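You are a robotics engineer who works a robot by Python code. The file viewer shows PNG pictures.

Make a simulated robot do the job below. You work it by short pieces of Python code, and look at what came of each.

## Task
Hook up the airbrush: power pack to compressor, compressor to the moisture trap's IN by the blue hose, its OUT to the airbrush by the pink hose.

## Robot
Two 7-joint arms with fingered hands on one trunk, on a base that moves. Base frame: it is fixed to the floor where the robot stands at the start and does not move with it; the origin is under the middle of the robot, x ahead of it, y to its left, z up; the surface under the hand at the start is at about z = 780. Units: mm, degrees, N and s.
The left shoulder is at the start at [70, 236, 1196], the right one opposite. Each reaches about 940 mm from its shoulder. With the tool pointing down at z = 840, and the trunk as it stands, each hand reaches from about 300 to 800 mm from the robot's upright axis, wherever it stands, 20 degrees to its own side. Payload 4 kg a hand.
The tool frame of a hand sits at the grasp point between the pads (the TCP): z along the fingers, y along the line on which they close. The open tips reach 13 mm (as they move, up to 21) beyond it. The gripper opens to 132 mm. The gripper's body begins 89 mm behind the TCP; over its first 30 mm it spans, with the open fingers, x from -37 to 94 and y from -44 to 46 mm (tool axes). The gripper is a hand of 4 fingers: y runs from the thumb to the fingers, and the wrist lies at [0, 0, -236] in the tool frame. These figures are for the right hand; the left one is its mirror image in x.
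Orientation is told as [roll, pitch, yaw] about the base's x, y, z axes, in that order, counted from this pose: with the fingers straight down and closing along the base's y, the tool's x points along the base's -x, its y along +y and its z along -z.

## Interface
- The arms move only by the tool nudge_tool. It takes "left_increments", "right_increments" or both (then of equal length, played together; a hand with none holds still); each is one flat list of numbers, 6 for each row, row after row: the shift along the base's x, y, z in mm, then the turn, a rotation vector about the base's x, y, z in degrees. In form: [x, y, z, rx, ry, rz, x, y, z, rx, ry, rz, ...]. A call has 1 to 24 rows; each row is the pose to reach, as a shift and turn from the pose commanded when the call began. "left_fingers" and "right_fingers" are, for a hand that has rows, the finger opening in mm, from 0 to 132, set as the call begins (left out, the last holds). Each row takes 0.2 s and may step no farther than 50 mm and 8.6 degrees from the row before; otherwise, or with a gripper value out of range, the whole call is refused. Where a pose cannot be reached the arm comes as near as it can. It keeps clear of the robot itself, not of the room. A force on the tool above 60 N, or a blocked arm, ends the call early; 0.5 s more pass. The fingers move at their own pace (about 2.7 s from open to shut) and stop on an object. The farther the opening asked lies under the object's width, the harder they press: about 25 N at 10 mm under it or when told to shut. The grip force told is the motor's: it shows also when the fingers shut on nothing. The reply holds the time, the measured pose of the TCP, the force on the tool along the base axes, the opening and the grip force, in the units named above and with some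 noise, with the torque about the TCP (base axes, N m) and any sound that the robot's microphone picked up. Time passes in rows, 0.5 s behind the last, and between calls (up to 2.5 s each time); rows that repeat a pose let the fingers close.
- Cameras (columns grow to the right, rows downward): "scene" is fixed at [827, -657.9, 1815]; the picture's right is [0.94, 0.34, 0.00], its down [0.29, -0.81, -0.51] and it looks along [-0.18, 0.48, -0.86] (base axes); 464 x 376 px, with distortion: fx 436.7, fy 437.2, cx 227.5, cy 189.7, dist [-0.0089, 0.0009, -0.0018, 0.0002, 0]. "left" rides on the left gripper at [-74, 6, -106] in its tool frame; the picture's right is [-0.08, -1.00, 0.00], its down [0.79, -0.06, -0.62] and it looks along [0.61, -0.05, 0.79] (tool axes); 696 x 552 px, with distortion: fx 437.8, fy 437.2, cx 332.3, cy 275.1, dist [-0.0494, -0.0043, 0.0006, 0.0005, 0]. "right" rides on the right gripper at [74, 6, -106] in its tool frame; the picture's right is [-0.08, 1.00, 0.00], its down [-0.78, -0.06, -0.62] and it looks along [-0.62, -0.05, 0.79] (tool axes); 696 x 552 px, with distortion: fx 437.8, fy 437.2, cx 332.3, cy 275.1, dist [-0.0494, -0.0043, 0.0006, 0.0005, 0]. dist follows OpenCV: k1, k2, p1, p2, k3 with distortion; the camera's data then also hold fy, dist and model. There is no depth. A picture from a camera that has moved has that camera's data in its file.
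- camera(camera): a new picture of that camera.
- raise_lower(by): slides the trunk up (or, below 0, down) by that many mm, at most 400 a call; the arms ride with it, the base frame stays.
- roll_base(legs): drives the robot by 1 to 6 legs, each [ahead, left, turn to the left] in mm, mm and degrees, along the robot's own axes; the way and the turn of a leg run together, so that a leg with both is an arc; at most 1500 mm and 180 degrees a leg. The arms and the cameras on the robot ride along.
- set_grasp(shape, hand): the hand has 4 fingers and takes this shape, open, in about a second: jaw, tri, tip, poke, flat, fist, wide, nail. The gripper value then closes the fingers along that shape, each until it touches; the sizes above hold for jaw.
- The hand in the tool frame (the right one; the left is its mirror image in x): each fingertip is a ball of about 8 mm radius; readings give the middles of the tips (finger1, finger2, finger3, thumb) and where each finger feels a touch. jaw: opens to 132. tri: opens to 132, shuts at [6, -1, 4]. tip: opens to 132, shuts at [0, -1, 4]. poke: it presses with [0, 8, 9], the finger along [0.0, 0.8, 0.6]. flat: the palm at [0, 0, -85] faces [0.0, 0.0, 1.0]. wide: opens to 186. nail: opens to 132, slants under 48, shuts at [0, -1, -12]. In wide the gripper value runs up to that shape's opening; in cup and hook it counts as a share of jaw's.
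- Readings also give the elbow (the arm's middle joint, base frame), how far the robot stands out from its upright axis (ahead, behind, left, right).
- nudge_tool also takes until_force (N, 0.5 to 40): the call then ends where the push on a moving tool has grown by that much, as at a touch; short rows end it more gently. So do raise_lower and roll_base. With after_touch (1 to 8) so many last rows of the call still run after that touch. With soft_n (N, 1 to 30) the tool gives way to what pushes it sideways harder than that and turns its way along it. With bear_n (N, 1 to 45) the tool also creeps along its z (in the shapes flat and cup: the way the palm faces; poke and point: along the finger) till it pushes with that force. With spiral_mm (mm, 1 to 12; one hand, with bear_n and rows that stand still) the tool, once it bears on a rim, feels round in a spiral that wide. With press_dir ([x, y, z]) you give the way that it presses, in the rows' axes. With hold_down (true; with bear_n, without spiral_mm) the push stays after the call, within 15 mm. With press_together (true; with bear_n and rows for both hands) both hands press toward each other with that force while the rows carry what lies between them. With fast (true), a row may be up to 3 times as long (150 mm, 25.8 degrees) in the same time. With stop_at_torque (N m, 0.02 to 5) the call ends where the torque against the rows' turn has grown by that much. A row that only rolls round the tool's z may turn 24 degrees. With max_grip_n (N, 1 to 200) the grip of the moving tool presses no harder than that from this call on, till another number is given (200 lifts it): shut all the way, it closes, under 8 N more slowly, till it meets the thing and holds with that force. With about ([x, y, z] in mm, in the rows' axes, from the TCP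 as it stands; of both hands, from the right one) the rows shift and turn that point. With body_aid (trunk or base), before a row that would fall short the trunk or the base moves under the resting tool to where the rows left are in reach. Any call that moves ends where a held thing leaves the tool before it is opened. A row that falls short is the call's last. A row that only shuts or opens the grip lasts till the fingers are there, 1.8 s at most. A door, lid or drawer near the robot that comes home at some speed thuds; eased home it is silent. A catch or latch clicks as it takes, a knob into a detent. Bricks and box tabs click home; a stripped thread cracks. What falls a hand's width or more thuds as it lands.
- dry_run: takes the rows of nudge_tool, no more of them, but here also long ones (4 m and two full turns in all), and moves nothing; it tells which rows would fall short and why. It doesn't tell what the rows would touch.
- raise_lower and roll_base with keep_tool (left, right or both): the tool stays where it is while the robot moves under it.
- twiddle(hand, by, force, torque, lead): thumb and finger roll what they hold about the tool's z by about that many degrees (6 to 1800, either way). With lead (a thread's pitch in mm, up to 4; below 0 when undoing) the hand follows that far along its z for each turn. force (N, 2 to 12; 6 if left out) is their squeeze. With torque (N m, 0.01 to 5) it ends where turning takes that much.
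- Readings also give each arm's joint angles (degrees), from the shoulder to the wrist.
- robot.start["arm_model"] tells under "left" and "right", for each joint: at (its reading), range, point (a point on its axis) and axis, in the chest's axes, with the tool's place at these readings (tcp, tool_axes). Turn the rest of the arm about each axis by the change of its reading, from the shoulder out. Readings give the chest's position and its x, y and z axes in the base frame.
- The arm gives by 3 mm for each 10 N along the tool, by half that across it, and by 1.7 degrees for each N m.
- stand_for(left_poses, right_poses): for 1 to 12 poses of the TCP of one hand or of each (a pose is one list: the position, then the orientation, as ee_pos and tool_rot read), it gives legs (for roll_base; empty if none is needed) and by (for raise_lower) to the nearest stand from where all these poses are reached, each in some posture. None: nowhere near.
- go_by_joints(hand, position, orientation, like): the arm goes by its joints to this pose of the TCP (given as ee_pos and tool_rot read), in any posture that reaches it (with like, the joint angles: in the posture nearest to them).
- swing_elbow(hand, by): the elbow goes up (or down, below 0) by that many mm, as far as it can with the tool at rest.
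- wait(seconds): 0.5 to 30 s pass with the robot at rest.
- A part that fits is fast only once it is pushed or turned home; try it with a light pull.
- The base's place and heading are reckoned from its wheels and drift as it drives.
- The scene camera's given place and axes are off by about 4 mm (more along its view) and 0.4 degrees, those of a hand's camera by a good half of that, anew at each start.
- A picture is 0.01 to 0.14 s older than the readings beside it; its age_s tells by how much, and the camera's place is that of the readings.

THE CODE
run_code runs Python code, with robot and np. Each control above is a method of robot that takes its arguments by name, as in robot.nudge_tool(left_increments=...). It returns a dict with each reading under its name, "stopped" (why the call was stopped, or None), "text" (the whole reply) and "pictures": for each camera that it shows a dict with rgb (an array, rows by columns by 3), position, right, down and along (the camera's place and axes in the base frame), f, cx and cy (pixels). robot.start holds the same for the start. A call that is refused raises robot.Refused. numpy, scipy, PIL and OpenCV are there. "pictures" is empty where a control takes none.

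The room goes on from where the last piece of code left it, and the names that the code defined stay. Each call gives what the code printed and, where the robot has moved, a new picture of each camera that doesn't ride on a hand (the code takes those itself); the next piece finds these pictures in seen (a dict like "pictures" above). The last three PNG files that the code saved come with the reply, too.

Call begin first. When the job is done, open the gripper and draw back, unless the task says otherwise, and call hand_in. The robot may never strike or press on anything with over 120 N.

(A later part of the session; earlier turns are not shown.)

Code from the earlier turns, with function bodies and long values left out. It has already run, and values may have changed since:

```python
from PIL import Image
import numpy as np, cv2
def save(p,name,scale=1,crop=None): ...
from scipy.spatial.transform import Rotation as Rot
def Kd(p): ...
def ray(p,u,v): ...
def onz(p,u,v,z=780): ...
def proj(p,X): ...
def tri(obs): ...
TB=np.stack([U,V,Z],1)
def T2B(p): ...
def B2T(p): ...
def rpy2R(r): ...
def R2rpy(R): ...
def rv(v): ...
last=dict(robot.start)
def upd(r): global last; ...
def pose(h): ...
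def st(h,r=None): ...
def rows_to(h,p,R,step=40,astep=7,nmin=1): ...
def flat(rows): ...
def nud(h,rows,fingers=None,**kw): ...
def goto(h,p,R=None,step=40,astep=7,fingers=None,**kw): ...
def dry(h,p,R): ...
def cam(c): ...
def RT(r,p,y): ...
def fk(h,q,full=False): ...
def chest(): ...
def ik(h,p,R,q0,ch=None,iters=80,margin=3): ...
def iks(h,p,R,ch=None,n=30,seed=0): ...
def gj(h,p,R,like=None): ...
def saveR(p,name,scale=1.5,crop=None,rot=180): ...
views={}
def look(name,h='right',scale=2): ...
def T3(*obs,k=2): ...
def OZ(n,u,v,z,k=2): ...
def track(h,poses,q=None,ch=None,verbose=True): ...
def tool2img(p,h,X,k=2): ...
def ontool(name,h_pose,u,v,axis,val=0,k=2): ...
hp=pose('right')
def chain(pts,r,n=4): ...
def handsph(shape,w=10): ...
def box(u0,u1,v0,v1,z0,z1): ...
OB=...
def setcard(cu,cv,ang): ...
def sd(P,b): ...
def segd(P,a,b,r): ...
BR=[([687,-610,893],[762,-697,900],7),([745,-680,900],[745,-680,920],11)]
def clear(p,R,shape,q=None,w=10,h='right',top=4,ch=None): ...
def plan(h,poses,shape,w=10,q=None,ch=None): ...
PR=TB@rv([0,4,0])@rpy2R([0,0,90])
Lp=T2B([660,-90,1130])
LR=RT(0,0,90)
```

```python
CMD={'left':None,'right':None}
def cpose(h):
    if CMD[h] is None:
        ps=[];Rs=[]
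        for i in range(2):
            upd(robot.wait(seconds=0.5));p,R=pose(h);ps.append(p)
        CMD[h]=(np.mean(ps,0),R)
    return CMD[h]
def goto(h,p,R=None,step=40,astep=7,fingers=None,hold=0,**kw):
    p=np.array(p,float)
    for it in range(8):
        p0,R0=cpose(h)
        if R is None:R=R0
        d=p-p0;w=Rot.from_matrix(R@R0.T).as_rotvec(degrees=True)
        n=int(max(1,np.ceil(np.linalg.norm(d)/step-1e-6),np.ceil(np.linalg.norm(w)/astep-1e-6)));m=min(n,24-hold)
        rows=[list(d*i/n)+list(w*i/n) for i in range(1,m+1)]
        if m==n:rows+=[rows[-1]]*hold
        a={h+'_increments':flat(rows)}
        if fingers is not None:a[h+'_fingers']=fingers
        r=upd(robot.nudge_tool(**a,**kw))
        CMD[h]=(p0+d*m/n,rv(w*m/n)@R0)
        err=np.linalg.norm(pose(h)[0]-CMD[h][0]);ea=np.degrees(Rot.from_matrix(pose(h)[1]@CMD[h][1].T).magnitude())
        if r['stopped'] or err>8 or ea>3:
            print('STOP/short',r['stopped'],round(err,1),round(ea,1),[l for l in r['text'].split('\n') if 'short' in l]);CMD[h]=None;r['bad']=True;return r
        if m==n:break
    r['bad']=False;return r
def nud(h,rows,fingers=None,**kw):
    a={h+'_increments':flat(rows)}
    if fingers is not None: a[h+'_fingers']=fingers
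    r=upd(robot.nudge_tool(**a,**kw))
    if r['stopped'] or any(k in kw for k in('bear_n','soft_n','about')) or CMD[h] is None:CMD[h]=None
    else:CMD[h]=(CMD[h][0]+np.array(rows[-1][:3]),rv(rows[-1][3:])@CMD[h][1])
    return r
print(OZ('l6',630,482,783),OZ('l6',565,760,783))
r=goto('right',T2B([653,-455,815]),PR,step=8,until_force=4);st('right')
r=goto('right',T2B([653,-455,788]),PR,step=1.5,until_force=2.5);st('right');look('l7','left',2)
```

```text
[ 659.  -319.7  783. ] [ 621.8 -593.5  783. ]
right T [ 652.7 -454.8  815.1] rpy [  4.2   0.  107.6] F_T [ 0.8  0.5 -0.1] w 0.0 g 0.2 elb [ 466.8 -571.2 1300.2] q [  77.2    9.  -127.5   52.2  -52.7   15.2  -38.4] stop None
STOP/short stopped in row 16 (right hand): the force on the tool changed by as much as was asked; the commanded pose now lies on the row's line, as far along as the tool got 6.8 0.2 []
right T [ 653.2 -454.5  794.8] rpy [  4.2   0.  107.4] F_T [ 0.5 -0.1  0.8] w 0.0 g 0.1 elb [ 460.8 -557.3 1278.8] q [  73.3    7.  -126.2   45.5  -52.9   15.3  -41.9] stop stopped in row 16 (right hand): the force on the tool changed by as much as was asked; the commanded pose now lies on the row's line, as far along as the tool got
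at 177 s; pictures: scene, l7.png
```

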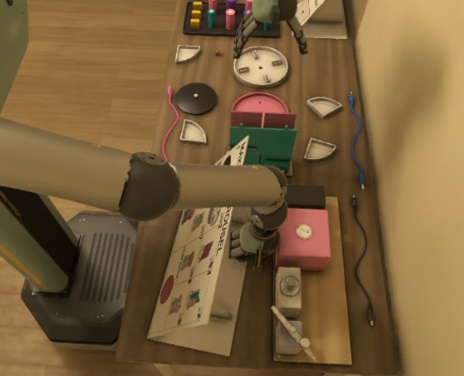

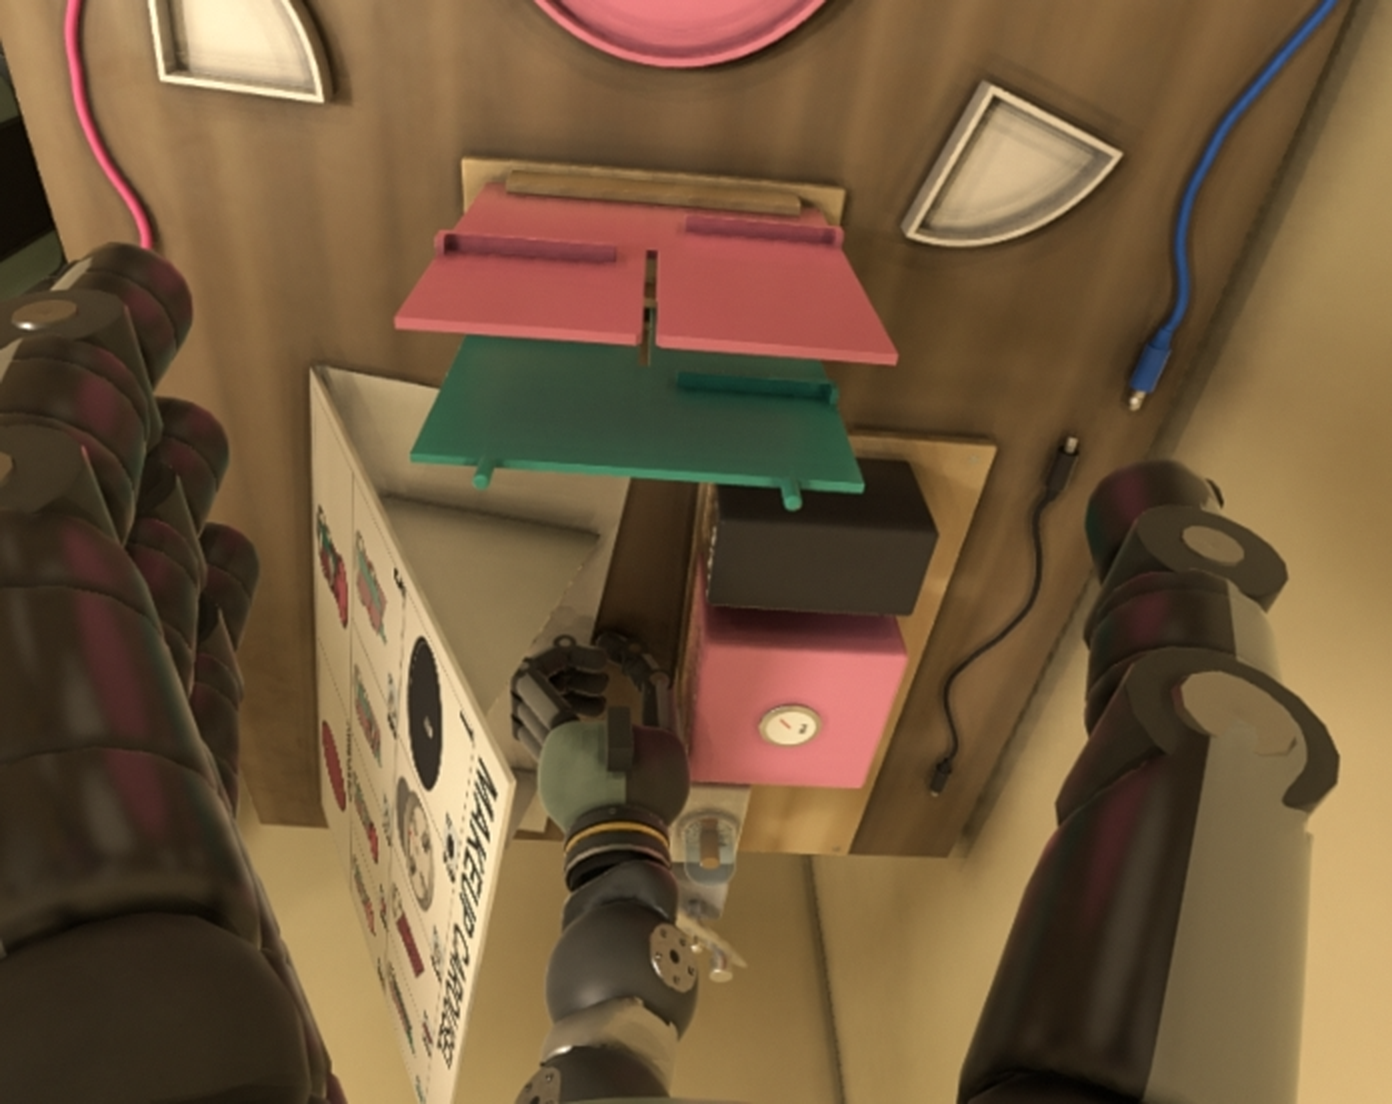

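```python
r=goto('right',T2B([615,-455,795.3]),PR,step=3,until_force=12);st('right');look('l8','left',1.5);st('right')
```

```text
right T [ 614.  -454.6  794.1] rpy [  4.   -0.2 107.6] F_T [1.  0.4 0.5] w 0.0 g 0.0 elb [ 460.3 -595.6 1287.7] q [  74.6   13.4 -123.5   60.4  -52.8    6.8  -37.1] stop None
right T [ 614.3 -454.6  794.5] rpy [  4.   -0.2 107.5] F_T [ 0.5 -1.   0.6] w 0.0 g 0.1 elb [ 460.3 -595.6 1287.7] q [  74.7   13.4 -123.5   60.4  -52.8    6.8  -37.1] stop None
at 182 s; pictures: scene, l8.png
```

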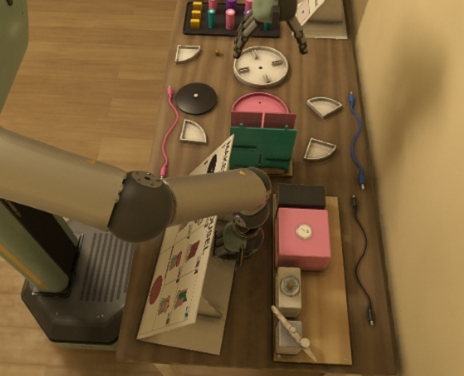

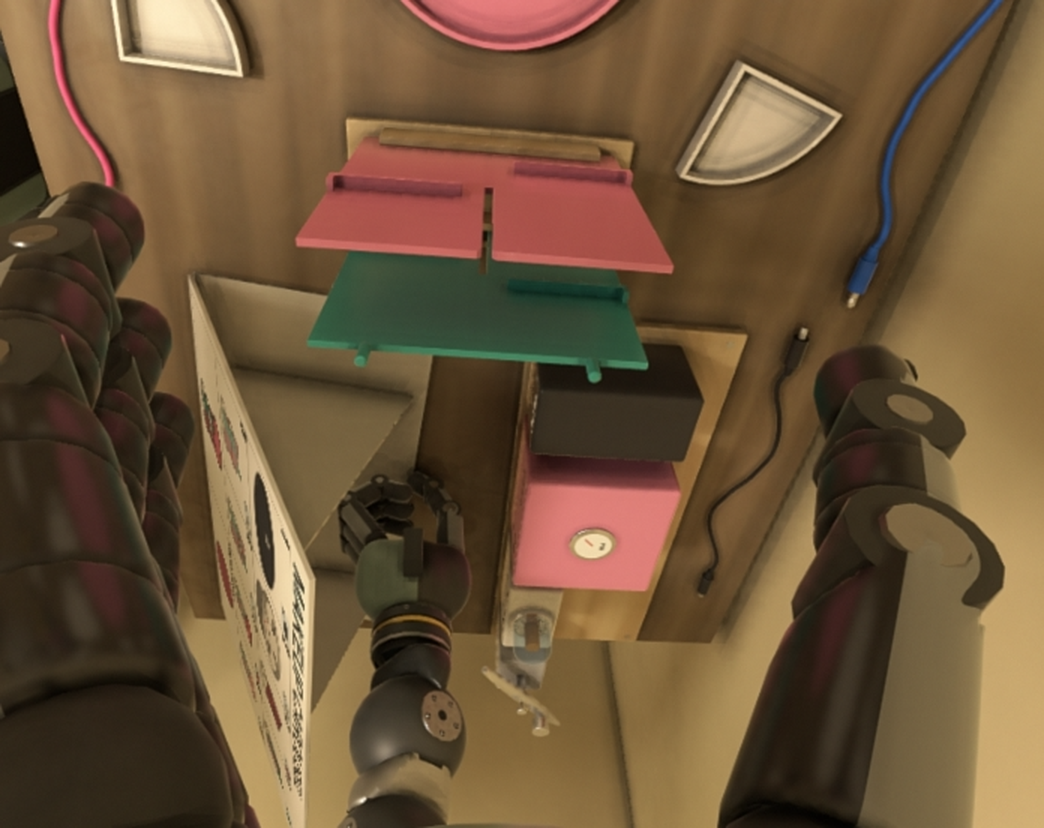

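```python
goto('right',T2B([622,-430,795.6]),PR,step=5,until_force=12)
r=goto('right',T2B([570,-432,795.6]),PR,step=3,until_force=12);st('right');look('l9','left',1.5)
p=cam('scene');save(p,'a.png',4,(100,130,330,376))
```

```text
right T [ 569.1 -432.9  796.1] rpy [  4.2  -0.1 107.4] F_T [ 0.9 -0.6  0. ] w 0.0 g 0.0 elb [ 459.5 -609.7 1289. ] q [  74.4   16.1 -121.4   71.9  -53.6   -0.6  -30.9] stop None
at 188 s; pictures: scene, l9.png, a.png
```

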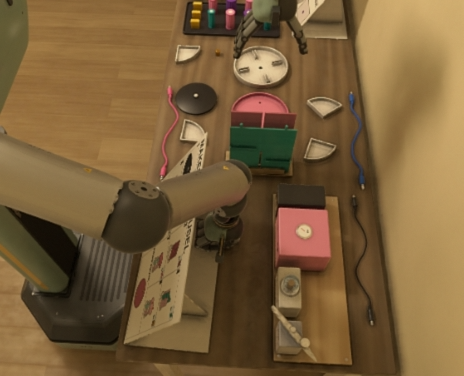

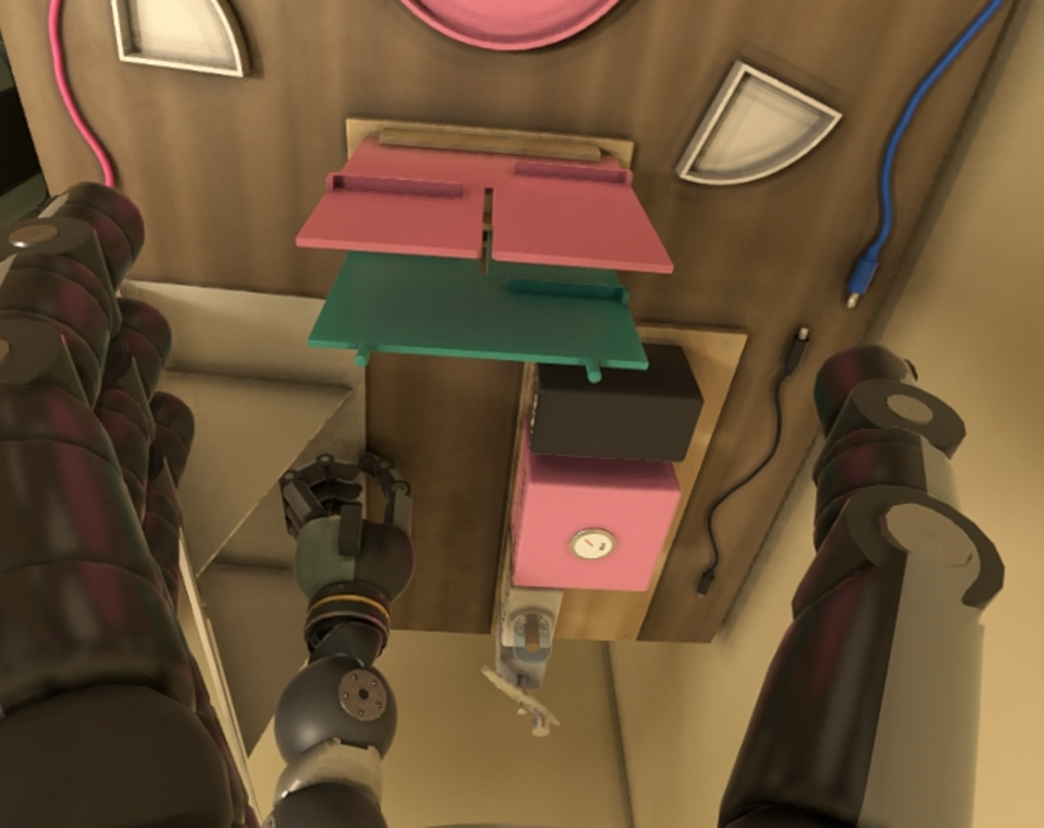

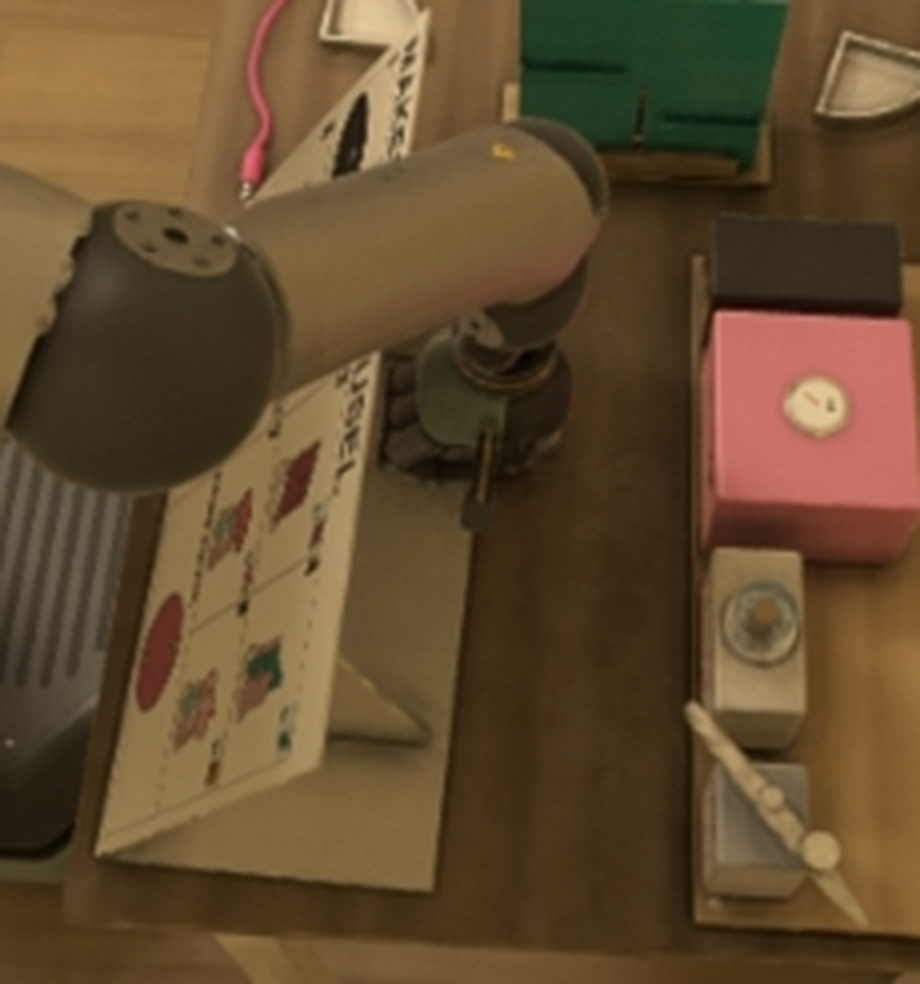

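```python
goto('right',T2B([577,-452,795.8]),PR,step=5,until_force=12)
r=goto('right',T2B([524,-454,795.8]),PR,step=3,until_force=12);st('right')
goto('right',T2B([545,-454,800]),PR,step=8)
goto('right',T2B([610,-454,880]),PR,step=20);st('right')
p=cam('scene');save(p,'a.png',4,(100,130,330,376));views['s1']=p
```

```text
right T [ 522.7 -453.4  795.4] rpy [  4.1  -0.1 107.5] F_T [ 1.7 -0.7  2.1] w 0.0 g 0.0 elb [ 449.5 -653.2 1293.6] q [  75.1   22.5 -123.    84.2  -52.    -6.5  -27.3] stop None
right T [ 608.5 -455.2  881.6] rpy [  4.3  -0.1 107.5] F_T [-0.   0.9 -0.1] w 0.0 g 0.1 elb [ 464.  -639.7 1343.1] q [  83.9   20.4 -119.1   76.3  -60.3    4.9  -32. ] stop None
at 196 s; pictures: scene, a.png
```

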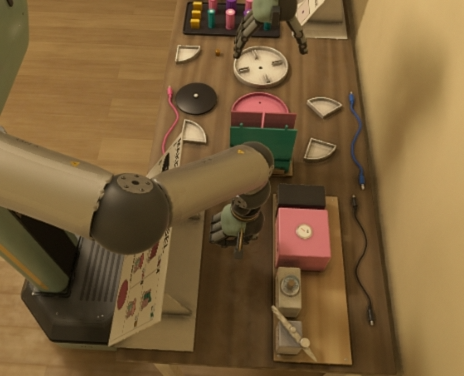

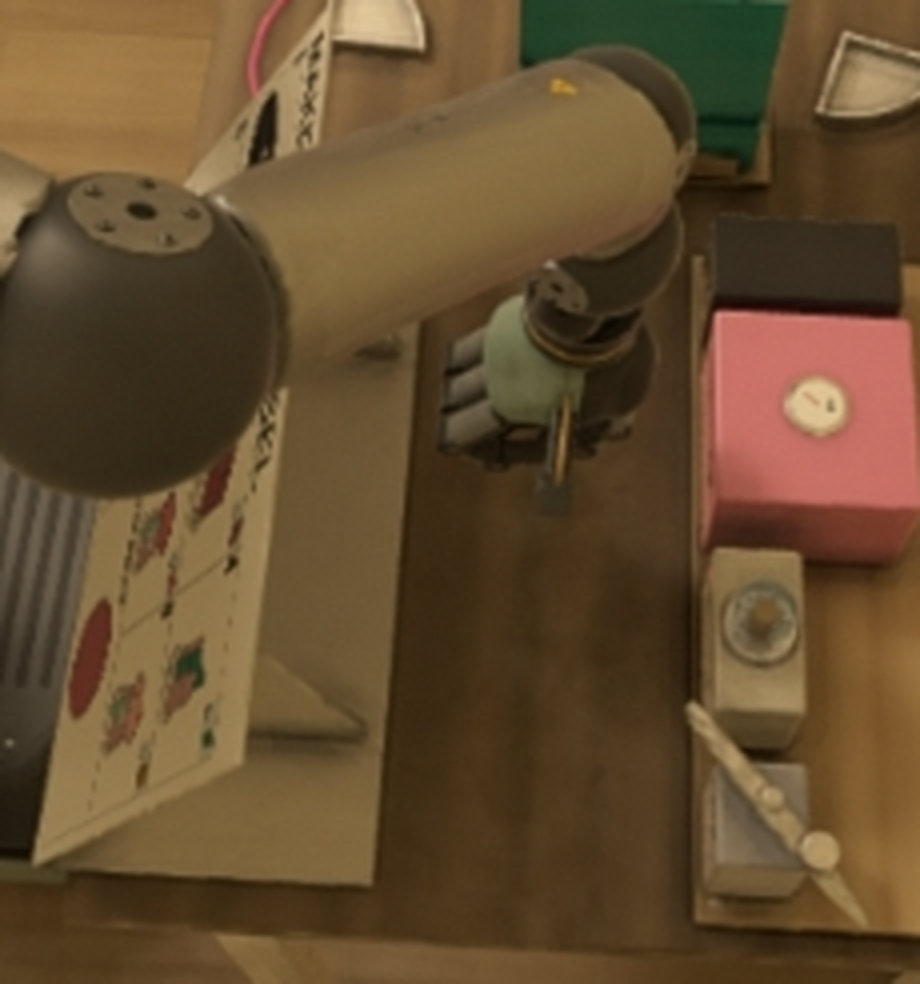

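```python
setcard(420,-470,-1)
print(OZ('s1',100+372/4,130+884/4,783,1),OZ('s1',100+34/4,130+862/4,783,1),OZ('s1',100+420/4,130+325/4,783,1))
goto('right',T2B([640,-454,1100]),RT(0,0,60));goto('right',T2B([640,-480,1130]),RT(0,0,0));st('right')
track('left',[(T2B([500,100,1150]),RT(0,0,100)),(T2B([300,250,1100]),RT(0,0,130)),(T2B([180,300,1000]),RT(0,0,140))])
CMD['left']=None
goto('left',T2B([500,100,1150]),RT(0,0,100));goto('left',T2B([300,250,1100]),RT(0,0,130));goto('left',T2B([180,300,950]),RT(0,0,140));st('left');look('l10','left',1.5)
```

```text
[ 505.7 -688.9  783. ] [ 312.7 -686.3  783. ] [ 506.9 -331.6  783. ]
right T [ 639.5 -481.  1130.3] rpy [-0.2  0.2 17.6] F_T [-0.3 -0.1  0.4] w 0.0 g 0.0 elb [ 433.9 -677.3 1512.1] q [ 113.4   27.5 -118.1   91.6  -72.7   20.1   62.1] stop None
[ 500.  100. 1150.] e 0.2 q [ 137.4   66.5 -136.7  115.1  -81.    14.6  -37.9] elb [ 253.5  240.  1496.8]
[ 300.  250. 1100.] e 0.0 q [ 60.8 116.6 -69.4 124.3 -77.9   7.  -39.6] elb [  21.9  252.4 1468.7]
[ 180.  300. 1000.] e 0.1 q [ 61.7 127.2 -99.2 117.9 -53.9   0.7 -50.8] elb [ -36.   223.8 1479.4]
STOP/short None 210.1 24.9 ['left hand out of reach, approached as far as the arm can: row 2 (row 2: joint 3, 5 at its end (1 is at the shoulder); short by 29.0 mm and 3.0 degrees)']
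STOP/short None 383.7 35.0 ['left hand out of reach, approached as far as the arm can: row 1 (row 1: joint 3, 5 at its end (1 is at the shoulder); short by 37.0 mm and 3.0 degrees)']
left T [ 464.7  126.7 1140.1] rpy [  0.2   0.  122.4] F_T [-0.8  0.   0.1] w 131.7 g 0.0 elb [ 206.4  260.8 1477.8] q [ 148.2   74.6 -146.1  119.8  -84.4   11.8  -36.5] stop None
at 207 s; pictures: scene, l10.png
```

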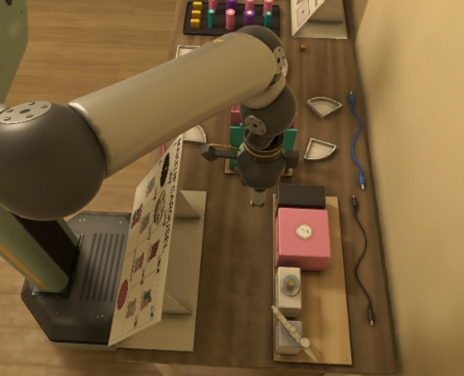

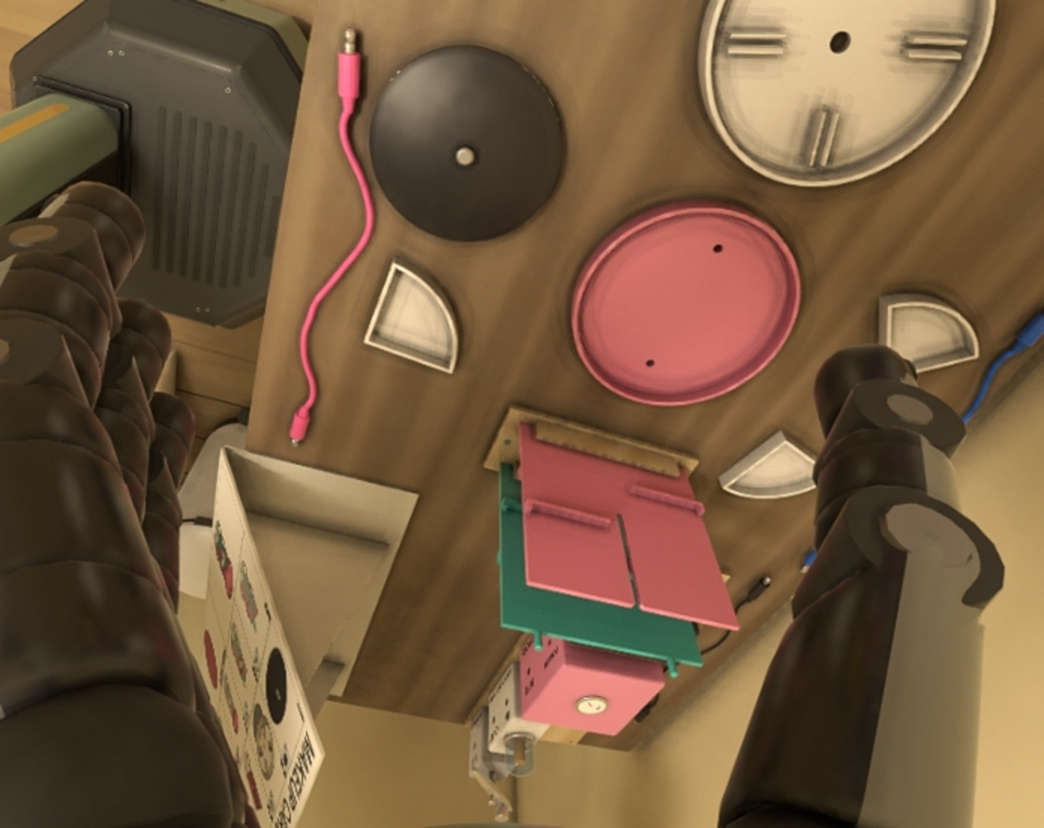

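```python
def gj(h,p,R,like=None):
    a=dict(hand=h,position=[float(x) for x in p],orientation=[float(x) for x in R2rpy(R)])
    if like is not None:a['like']=[float(x) for x in like]
    r=upd(robot.go_by_joints(**a));CMD[h]=(np.array(p,float),R);st(h);return r
o=iks('left',T2B([200,300,1120]),RT(0,0,140),n=40)
for x in o[:10:2]:print(x)
try:
    gj('left',T2B([200,300,1120]),RT(0,0,140),like=[60,120,-90,120,-60,5,-45])
    goto('left',T2B([150,280,900]),RT(0,0,140));st('left');look('l11','left',1.5)
except robot.Refused as e:print(e)
```

```text
(np.float64(19.697135710364037), array([134.8,  26.3,  93.6, 124.3,  46.6,  18.6, -17.1]), array([ 342.3,  113.7, 1603.3]), array([ 200.1,  300. , 1356.3]))
(np.float64(11.552092677219434), array([158.4,  28.4,  99.6, 125.5,  18.1,  22.1, -24.5]), array([ 241.4,  123.4, 1663.8]), array([ 200. ,  299.9, 1356.3]))
(np.float64(8.558620446106758), array([ 63.9, 133.1, -76.5, 122.1, -75.4,  11.4, -47.7]), array([ -60.6,  203.7, 1496. ]), array([ 200.1,  300. , 1356.3]))
(np.float64(5.464244471031861), array([106.8,  26.9,  86.3, 121.8,  78.5,  10.5, -10.6]), array([ 412.1,  117. , 1482.6]), array([ 200.1,  300. , 1356.3]))
(np.float64(4.633320593810879), array([165.4,  29.4, 101.1, 125.6,   9.7,  22.6, -26.8]), array([ 208.1,  128.4, 1671.7]), array([ 200.1,  300. , 1356.3]))
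left T [ 200.6  300.7 1119.8] rpy [  0.1   0.  157.5] F_T [ 0.1 -1.  -0.1] w 131.7 g 0.0 elb [ -55.9  194.6 1519.4] q [ 58.1 134.6 -75.7 122.5 -70.1  13.3 -47.2] stop None
left T [150.  280.2 901. ] rpy [  0.1   0.  157.5] F_T [ 0.4 -0.1 -0.7] w 131.7 g 0.0 elb [ -15.6  241.5 1444.6] q [  66.4  120.1 -121.7  113.1  -36.9   -6.8  -54.4] stop None
at 213 s; pictures: scene, l11.png
```

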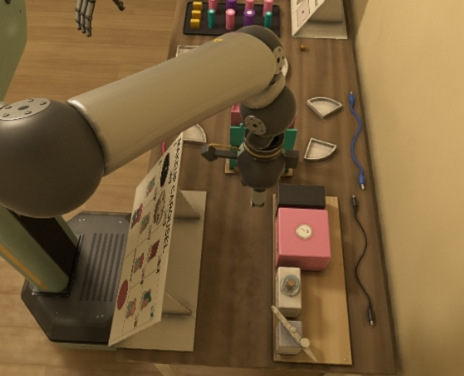

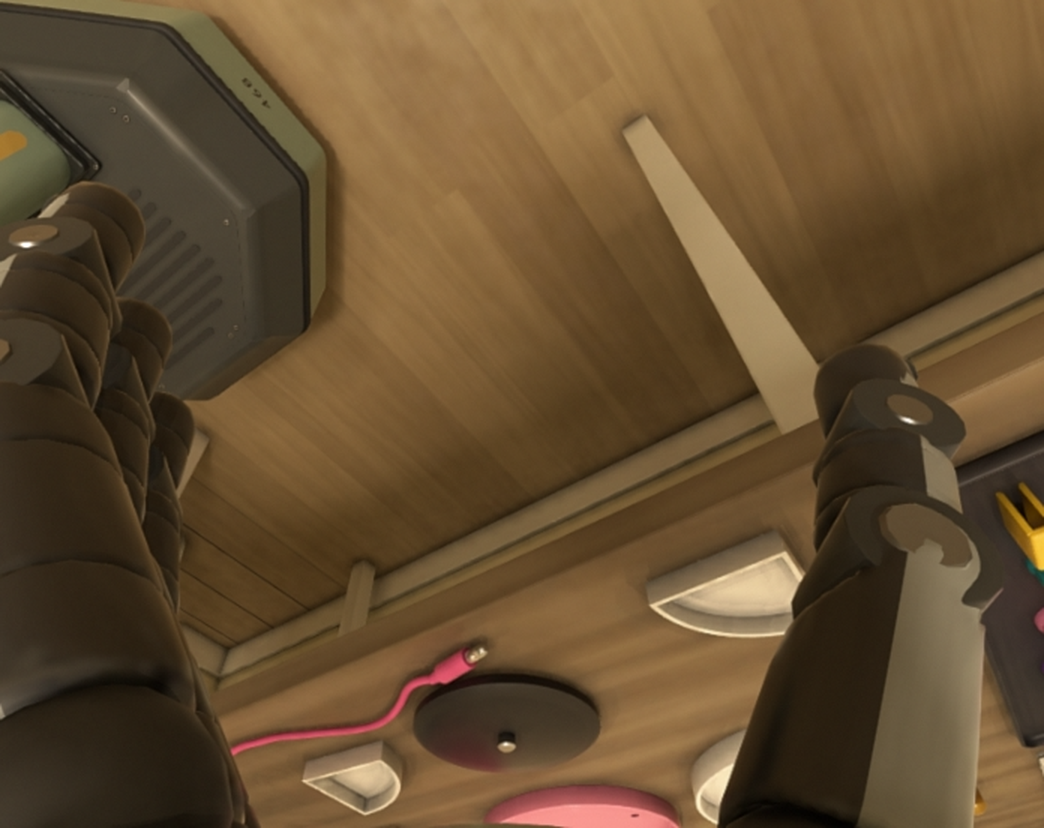

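```python
print('legs',OZ('l11',200,437,0,1.5),OZ('l11',636,124,0,1.5),'base',OZ('l11',322,150,100,1.5),OZ('l11',322,290,100,1.5),OZ('l11',210,398,100,1.5))
goto('left',T2B([130,290,1100]),RT(0,0,140));goto('right',T2B([540,-500,1150]),RT(0,0,0));st('right')
r=upd(robot.roll_base(legs=[[190,0,-0.4]]));CMD={'left':None,'right':None};print(r['stopped'],r['robot x, y, heading'],B2T(r['chest position']));st('right');st('left')
```

```text
legs [ 428.8 -668.4    0. ] [409.3 337.3   0. ] base [160.9 -24.8 100. ] [ 313.  -174.4  100. ] [ 347.6 -483.4  100. ]
right T [ 537.7 -500.5 1151.8] rpy [-0.2  0.1 17.7] F_T [ 0.1 -0.3  0.9] w 0.0 g 0.1 elb [ 388.7 -737.5 1535.9] q [ 121.7   38.5 -118.7  116.3  -72.2   18.2   74.6] stop None
None [332.9, -216.5, 17.1] [ 258.2 -304.4 1395.8]
right T [ 731.  -502.4 1151.1] rpy [-0.2  0.4 17.2] F_T [-0.   0.5 -0.3] w 0.0 g 0.2 elb [ 576.1 -739.4 1534.7] q [ 121.7   38.4 -118.7  116.2  -72.3   18.4   74.5] stop None
left T [ 331.4  288.9 1101.1] rpy [  0.1  -0.1 156.7] F_T [ 0.3 -0.6  0.3] w 131.7 g 0.1 elb [ 114.1  152.5 1552. ] q [ 54.6 144.3 -86.3 126.3 -58.7  12.2 -53.9] stop None
at 218 s; pictures: scene
```

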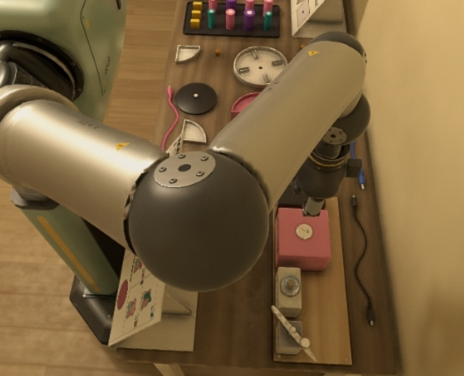

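```python
upd(robot.set_grasp(shape='nail',hand='right'))
nud('right',[[0]*6]*2,48)
plan('right',[(T2B([650,-480,1100]),RT(0,0,0)),(T2B([640,-480,1000]),RT(0,-10,0)),(T2B([640,-500,920]),RT(0,-15,0)),(T2B([630,-580,900]),RT(0,-10,0)),(T2B([630,-380,900]),RT(0,-10,0))],'nail',48)
goto('right',T2B([650,-480,1100]),RT(0,0,0));st('right');look('v3')
```

```text
[ 650. -480. 1100.] e0 [ 116.   39. -119.  131.  -68.    8.   88.] [(149, 'f23', 'card'), (176, 'f0', 'card'), (177, 'th', 'card'), (178, 'cam', 'card')]
[ 640. -480. 1000.] e0 [ 103.   36. -126.  133.  -62.  -21.   91.] [(67, 'cam', 'card'), (119, 'body', 'card'), (120, 'f23', 'card'), (122, 'f-23', 'comp')]
[ 640. -500.  920.] e0 [  92.   38. -133.  128.  -51.  -37.   79.] [(47, 'cam', 'card'), (53, 'f-23', 'comp'), (71, 'th', 'brush'), (72, 'th', 'bowl')]
[ 630. -580.  900.] e0 [  94.   53. -138.  124.  -44.  -30.   60.] [(46, 'th', 'brush'), (49, 'f-23', 'comp'), (52, 'cam', 'card'), (57, 'f-23', 'trap')]
[ 630. -380.  900.] e0 [  86.   16. -125.  117.  -60.  -29.   97.] [(49, 'cam', 'card'), (50, 'f-23', 'pack'), (55, 'f-23', 'rack'), (55, 'f23', 'rack')]
right T [ 649.1 -479.2 1099.2] rpy [-0.2  0.3 17.2] F_T [0.2 0.3 0.4] w 49.0 g 0.0 elb [ 586.4 -737.6 1508.9] q [ 116.7   38.7 -118.3  131.7  -68.5    8.4   89.5] stop None
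at 225 s; pictures: scene, v3.png
```

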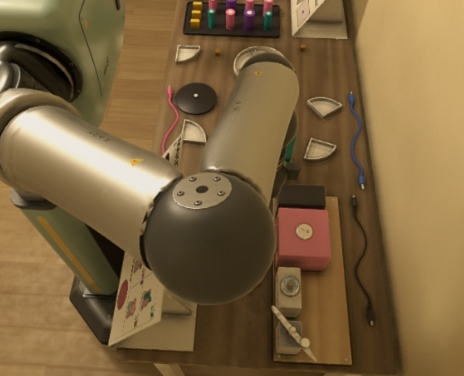

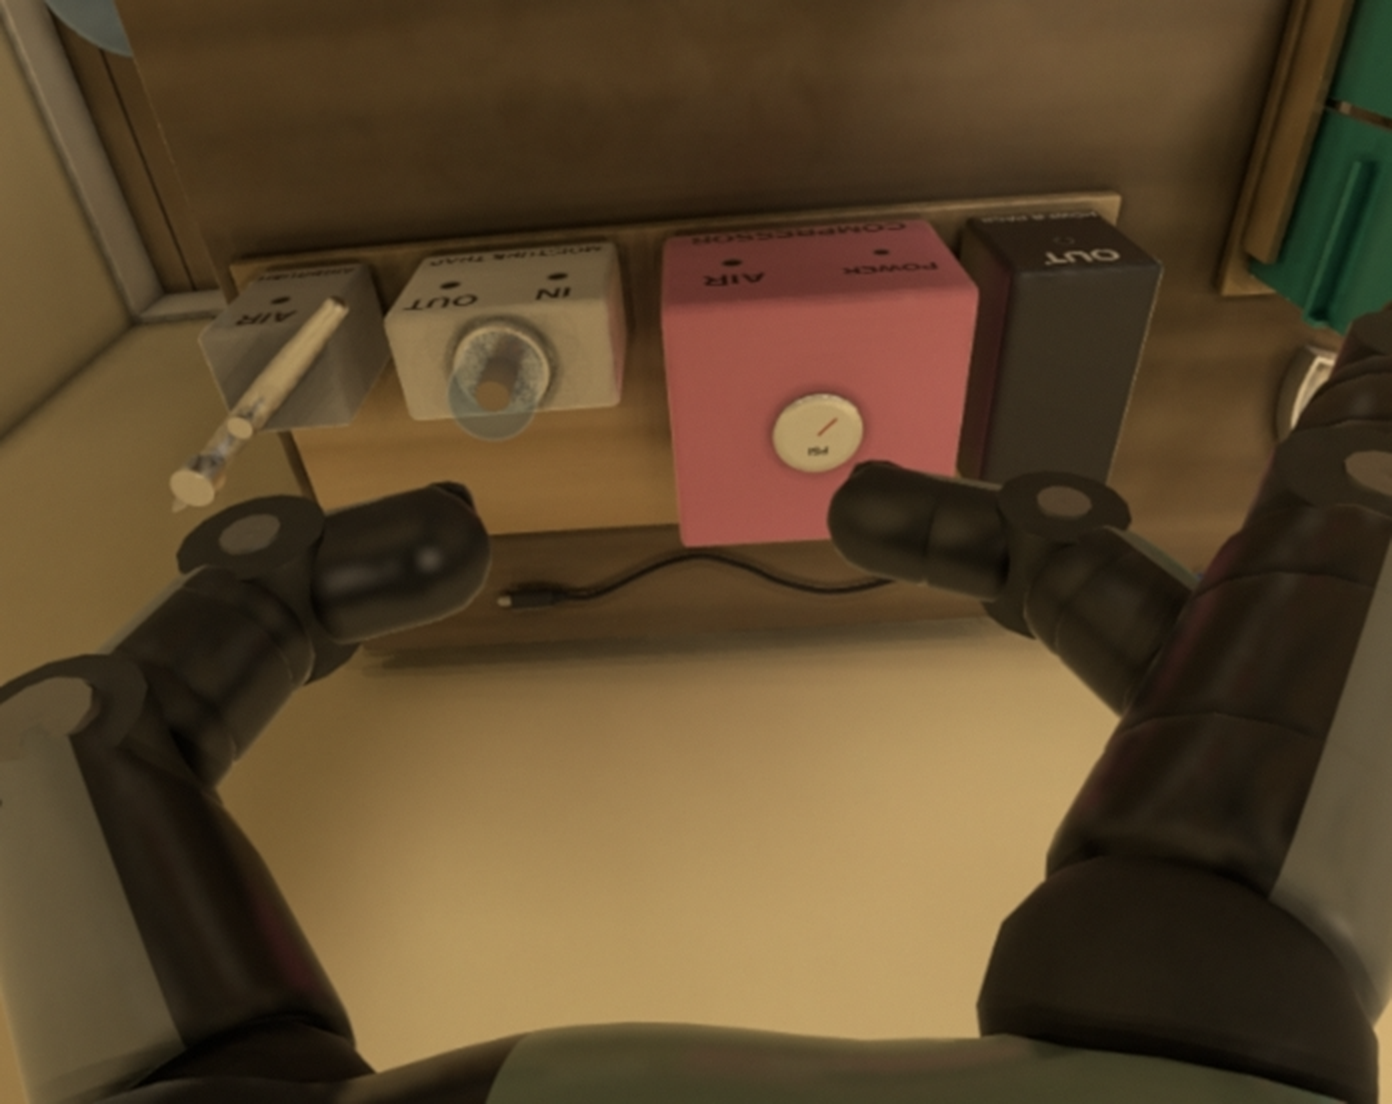

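```python
print(OZ('v3',1119,194,790),OZ('v3',231,264,790),OZ('v3',818,433,876))
print(OZ('v1',1350,216,790),OZ('v1',414,274,790),OZ('v2',553,396,876))
goto('right',T2B([655,-480,980]),RT(0,0,0),step=25)
goto('right',T2B([645,-420,900]),RT(0,0,0),step=20);st('right');look('w1')
goto('right',T2B([635,-580,900]),RT(0,0,0),step=20);st('right');look('w2')
```

```text
[ 705.5 -275.1  790. ] [ 704.9 -697.8  790. ] [ 772.3 -424.6  876. ]
[ 702.6 -274.9  790. ] [ 700.3 -699.6  790. ] [ 765.4 -426.7  876. ]
right T [ 644.7 -420.3  900.1] rpy [ 0.   0.  17.1] F_T [ 0.  -1.3 -0.2] w 49.0 g 0.2 elb [ 651.6 -654.8 1373.2] q [  89.    22.7 -126.3  112.6  -55.6  -14.3   85.9] stop None
right T [ 635.2 -579.9  898.8] rpy [ 0.1  0.  17.1] F_T [-1.   0.9  0.3] w 49.0 g 0.1 elb [ 547.7 -804.7 1365.8] q [  87.    53.2 -124.3  117.9  -57.   -17.9   59.9] stop None
at 232 s; pictures: scene, w1.png, w2.png
```

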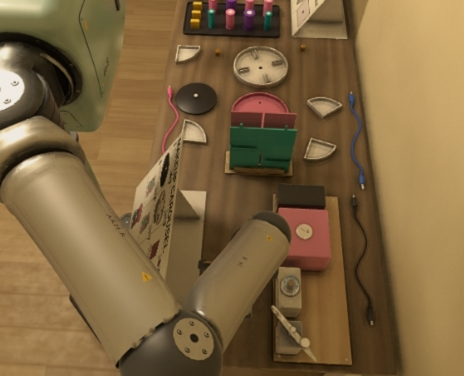

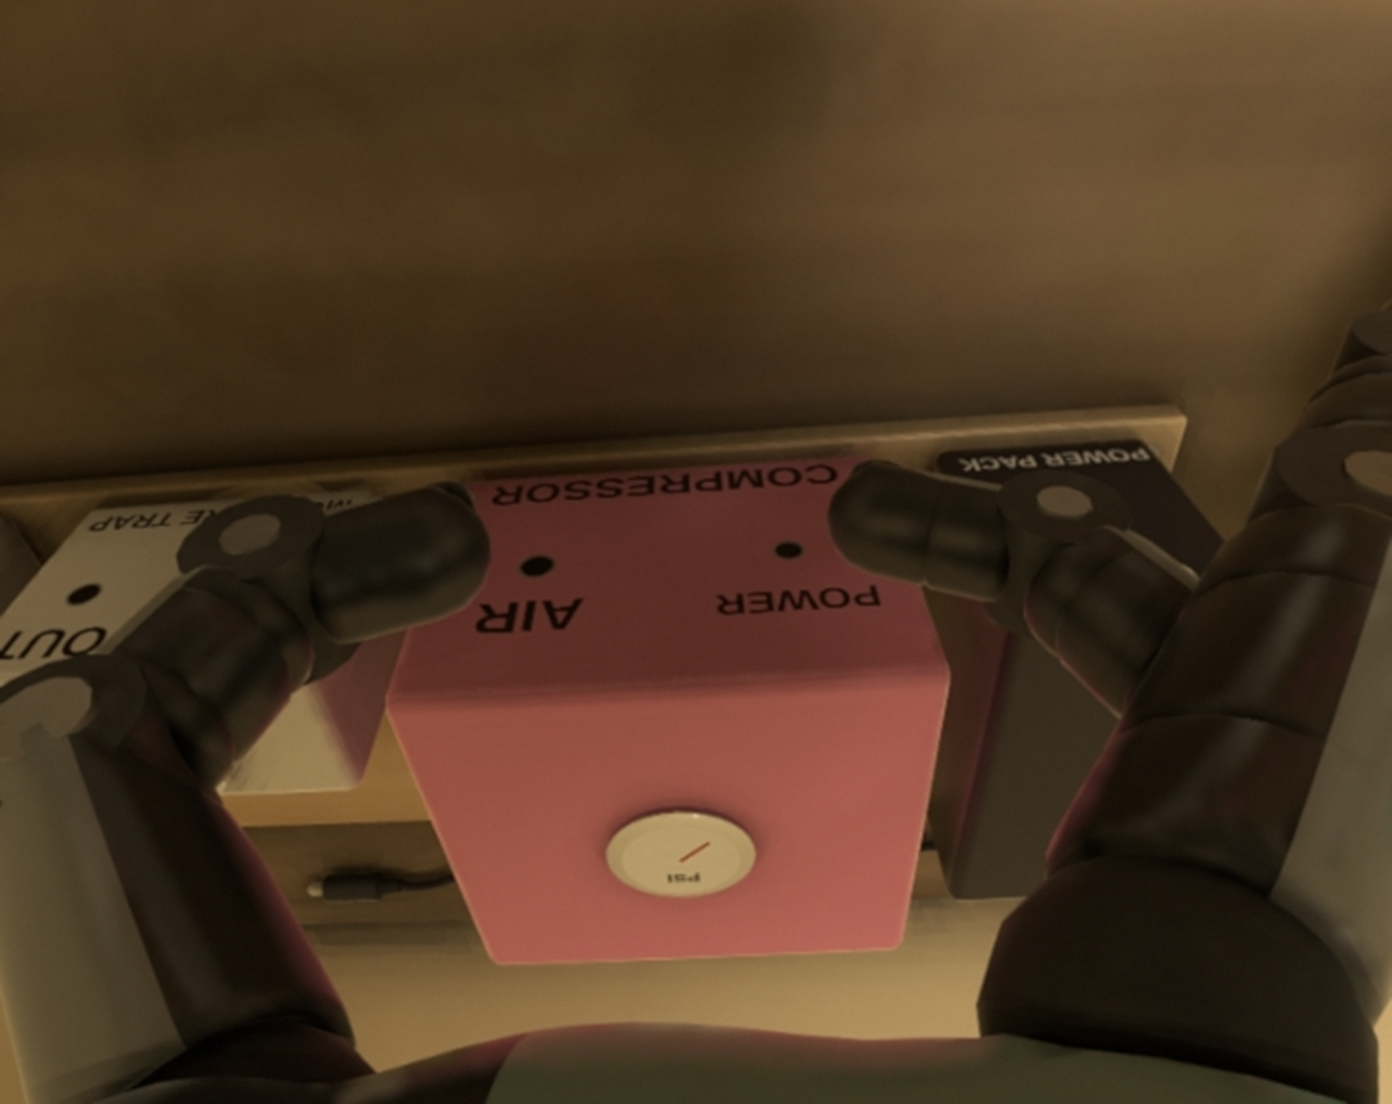

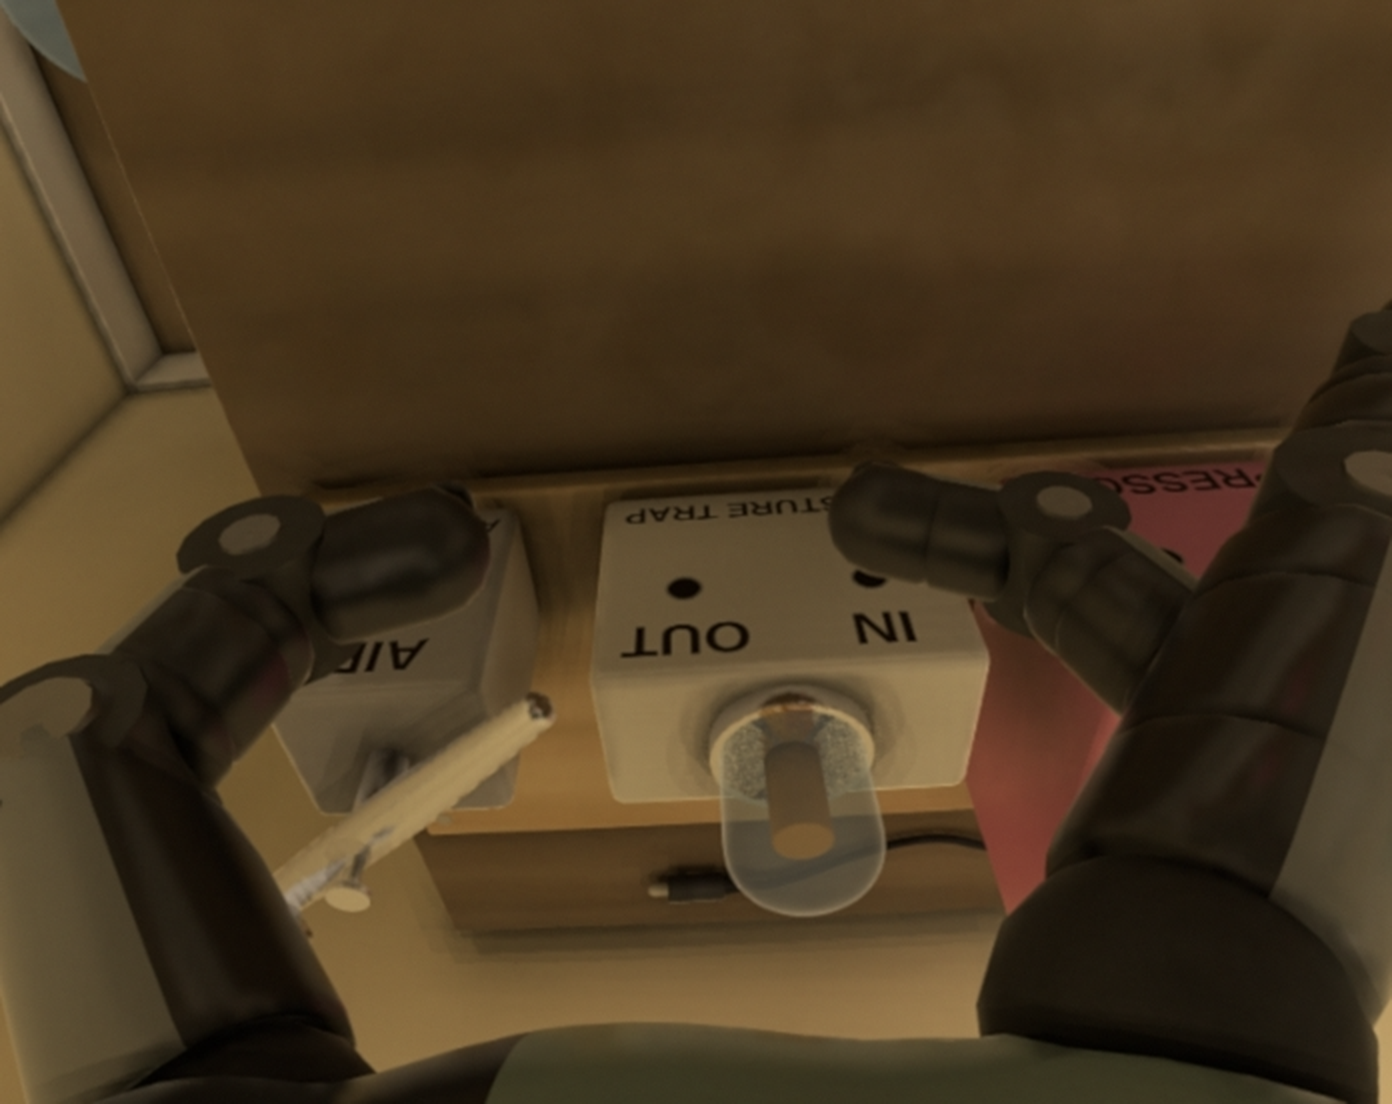

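```python
goto('right',T2B([640,-500,930]),RT(0,0,0),step=25)
for sh in ('nail','tip','tri'):
    upd(robot.set_grasp(shape=sh,hand='right'))
    for w in (20,12,8,4,0):
        nud('right',[[0]*6]*3,w);upd(robot.wait(seconds=2.5));print(sh,w,last['right_fingertips'],last['right_gripper_width'],last['right_grip_force'])
upd(robot.set_grasp(shape='nail',hand='right'));nud('right',[[0]*6]*3,48)
poses=[([640,-400,930],(20,0,0)),([650,-350,900],(30,0,0)),([640,-420,860],(30,0,0)),([635,-500,860],(30,0,0)),([630,-570,860],(20,0,0)),([630,-640,880],(0,0,0)),([640,-600,950],(0,-10,15)),([640,-450,950],(-15,-10,-15))]
plan('right',[(T2B(p),RT(*r)) for p,r in poses],'nail',48)
```

```text
nail 20 [[23.1, 100.0, -9.9], [-0.5, 18.5, -10.9], [-22.8, 101.5, -10.2], [0.3, -20.6, -12.3]] 20.6 0.0
nail 12 [[23.7, 102.4, -13.0], [0.8, 12.8, -10.4], [-22.9, 99.6, -8.8], [0.1, -16.9, -12.3]] 11.7 0.0
nail 8 [[23.1, 104.0, -12.1], [0.7, 12.1, -11.0], [-23.2, 101.7, -12.3], [-0.3, -14.0, -13.4]] 7.8 0.0
nail 4 [[23.0, 101.0, -10.5], [0.3, 9.3, -10.3], [-22.2, 101.5, -12.2], [-0.8, -11.8, -11.7]] 4.2 0.0
nail 0 [[22.5, 89.1, -0.6], [0.4, 4.5, -12.1], [-23.2, 77.3, 4.3], [0.3, -6.6, -14.4]] 0.0 25.0
tip 20 [[22.8, 101.6, -11.9], [-0.2, 16.7, 4.6], [-23.6, 99.4, -8.8], [0.5, -19.1, 2.3]] 21.0 0.1
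tip 12 [[23.1, 100.8, -11.3], [-0.1, 13.9, 4.9], [-22.5, 101.3, -11.3], [0.3, -14.7, 3.4]] 12.5 0.1
tip 8 [[22.8, 99.6, -9.9], [0.1, 11.4, 4.7], [-22.6, 99.7, -10.2], [-0.3, -12.7, 3.5]] 8.6 0.0
tip 4 [[22.0, 101.2, -10.4], [0.4, 10.1, 5.4], [-23.0, 103.2, -12.1], [0.0, -12.3, 3.1]] 3.7 0.1
tip 0 [[23.8, 84.9, 0.4], [-0.4, 4.5, 5.4], [-22.5, 78.1, 3.8], [0.2, -6.2, 2.8]] 0.0 24.9
tri 20 [[23.4, 18.6, 4.9], [0.3, 17.9, 5.7], [-22.8, 103.4, -12.5], [0.2, -19.8, 2.7]] 20.7 0.0
tri 12 [[22.9, 14.0, 5.1], [-0.1, 14.3, 4.3], [-22.9, 102.9, -11.9], [0.5, -15.9, 2.6]] 13.0 0.0
tri 8 [[22.7, 12.0, 5.3], [0.3, 12.2, 5.2], [-22.7, 102.6, -12.6], [-0.1, -14.2, 4.4]] 8.2 0.1
tri 4 [[22.9, 10.4, 4.3], [0.4, 10.3, 4.6], [-22.3, 102.9, -13.5], [0.2, -12.6, 3.6]] 3.4 0.0
tri 0 [[23.1, -5.7, 0.3], [0.2, 9.2, 7.5], [-23.5, 87.8, -0.4], [0.3, -2.9, 2.5]] 0.4 24.6
[ 640. -400.  930.] e0 [  80.   44. -113.  119.  -47.  -13.   66.] [(64, 'cam', 'card'), (72, 'th', 'comp'), (84, 'f-23', 'pack'), (85, 'f-23', 'rack')]
[ 650. -350.  900.] e0 [  73.   41. -112.  111.  -34.  -10.   58.] [(45, 'f-23', 'rack'), (45, 'f23', 'rack'), (46, 'th', 'comp'), (61, 'th', 'pack')]
[ 640. -420.  860.] e0 [  69.   49. -116.  108.  -29.   -5.   47.] [(40, 'f-23', 'comp'), (40, 'f-23', 'pack'), (55, 'th', 'comp'), (56, 'th', 'trap')]
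[ 635. -500.  860.] e0 [  71.   59. -119.  108.  -29.    1.   39.] [(42, 'f-23', 'comp'), (46, 'body', 'brush'), (48, 'th', 'brush'), (50, 'blk', 'bowl')]
[ 630. -570.  860.] e0 [  76.   64. -121.  109.  -37.   -3.   37.] [(42, 'body', 'brush'), (44, 'f-23', 'comp'), (47, 'th', 'brush'), (48, 'blk', 'brush')]
[ 630. -640.  880.] e0 [  83.   62. -123.  113.  -54.  -17.   47.] [(32, 'f-23', 'brush'), (41, 'f0', 'brush'), (45, 'f-23', 'trap'), (48, 'f-23', 'bowl')]
[ 640. -600.  950.] e0 [  91.   66. -121.  128.  -56.  -25.   39.] [(50, 'cam', 'card'), (67, 'th', 'brush'), (81, 'f0', 'brush'), (82, 'f-23', 'bowl')]
[ 640. -450.  950.] e0 [  90.   14. -120.  116.  -81.  -15.  119.] [(48, 'f-23', 'comp'), (58, 'cam', 'card'), (61, 'f-23', 'pack'), (69, 'f23', 'comp')]
at 301 s; pictures: scene
```

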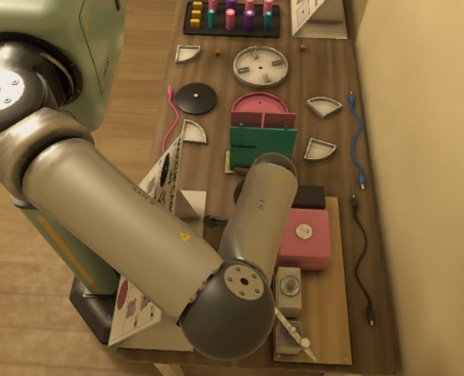

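```python
names=[]
for i,(p,r) in enumerate(poses):
    x=goto('right',T2B(p),RT(*r),step=20,astep=5,hold=2)
    if x['bad']:break
    upd(robot.wait(seconds=0.5));views['m%d'%i]=cam('right');names.append('m%d'%i)
st('right')
SK={'pOUT':[709,-316,828],'POW':[709,-392,828],'AIR':[709,-457,828],'IN':[709,-533,828],'OUT':[709,-582,828],'bAIR':[709,-657,828]}
ims=[]
for n in names:
    im=views[n]['rgb'].copy();im=(255*(im/255.)**0.7).astype(np.uint8)
    for k,X in SK.items():
        u,v=proj(views[n],T2B(X))[0]
        if abs(u)<2000 and abs(v)<2000:cv2.circle(im,(int(u),int(v)),14,(0,255,0),1)
    ims.append(im)
Image.fromarray(np.vstack([np.hstack(ims[:2]),np.hstack(ims[2:4])])).save('a.png');Image.fromarray(np.vstack([np.hstack(ims[4:6]),np.hstack(ims[6:8])])).save('b.png')
```

```text
right T [ 640.  -448.2  949.3] rpy [-15.1 -10.3   2.5] F_T [-0.9  0.5 -0.6] w 48.5 g 0.0 elb [ 672.  -578.6 1415.2] q [  95.9    9.5 -127.3  117.4  -72.9  -11.9  122.2] stop None
at 319 s; pictures: scene, a.png, b.png
```

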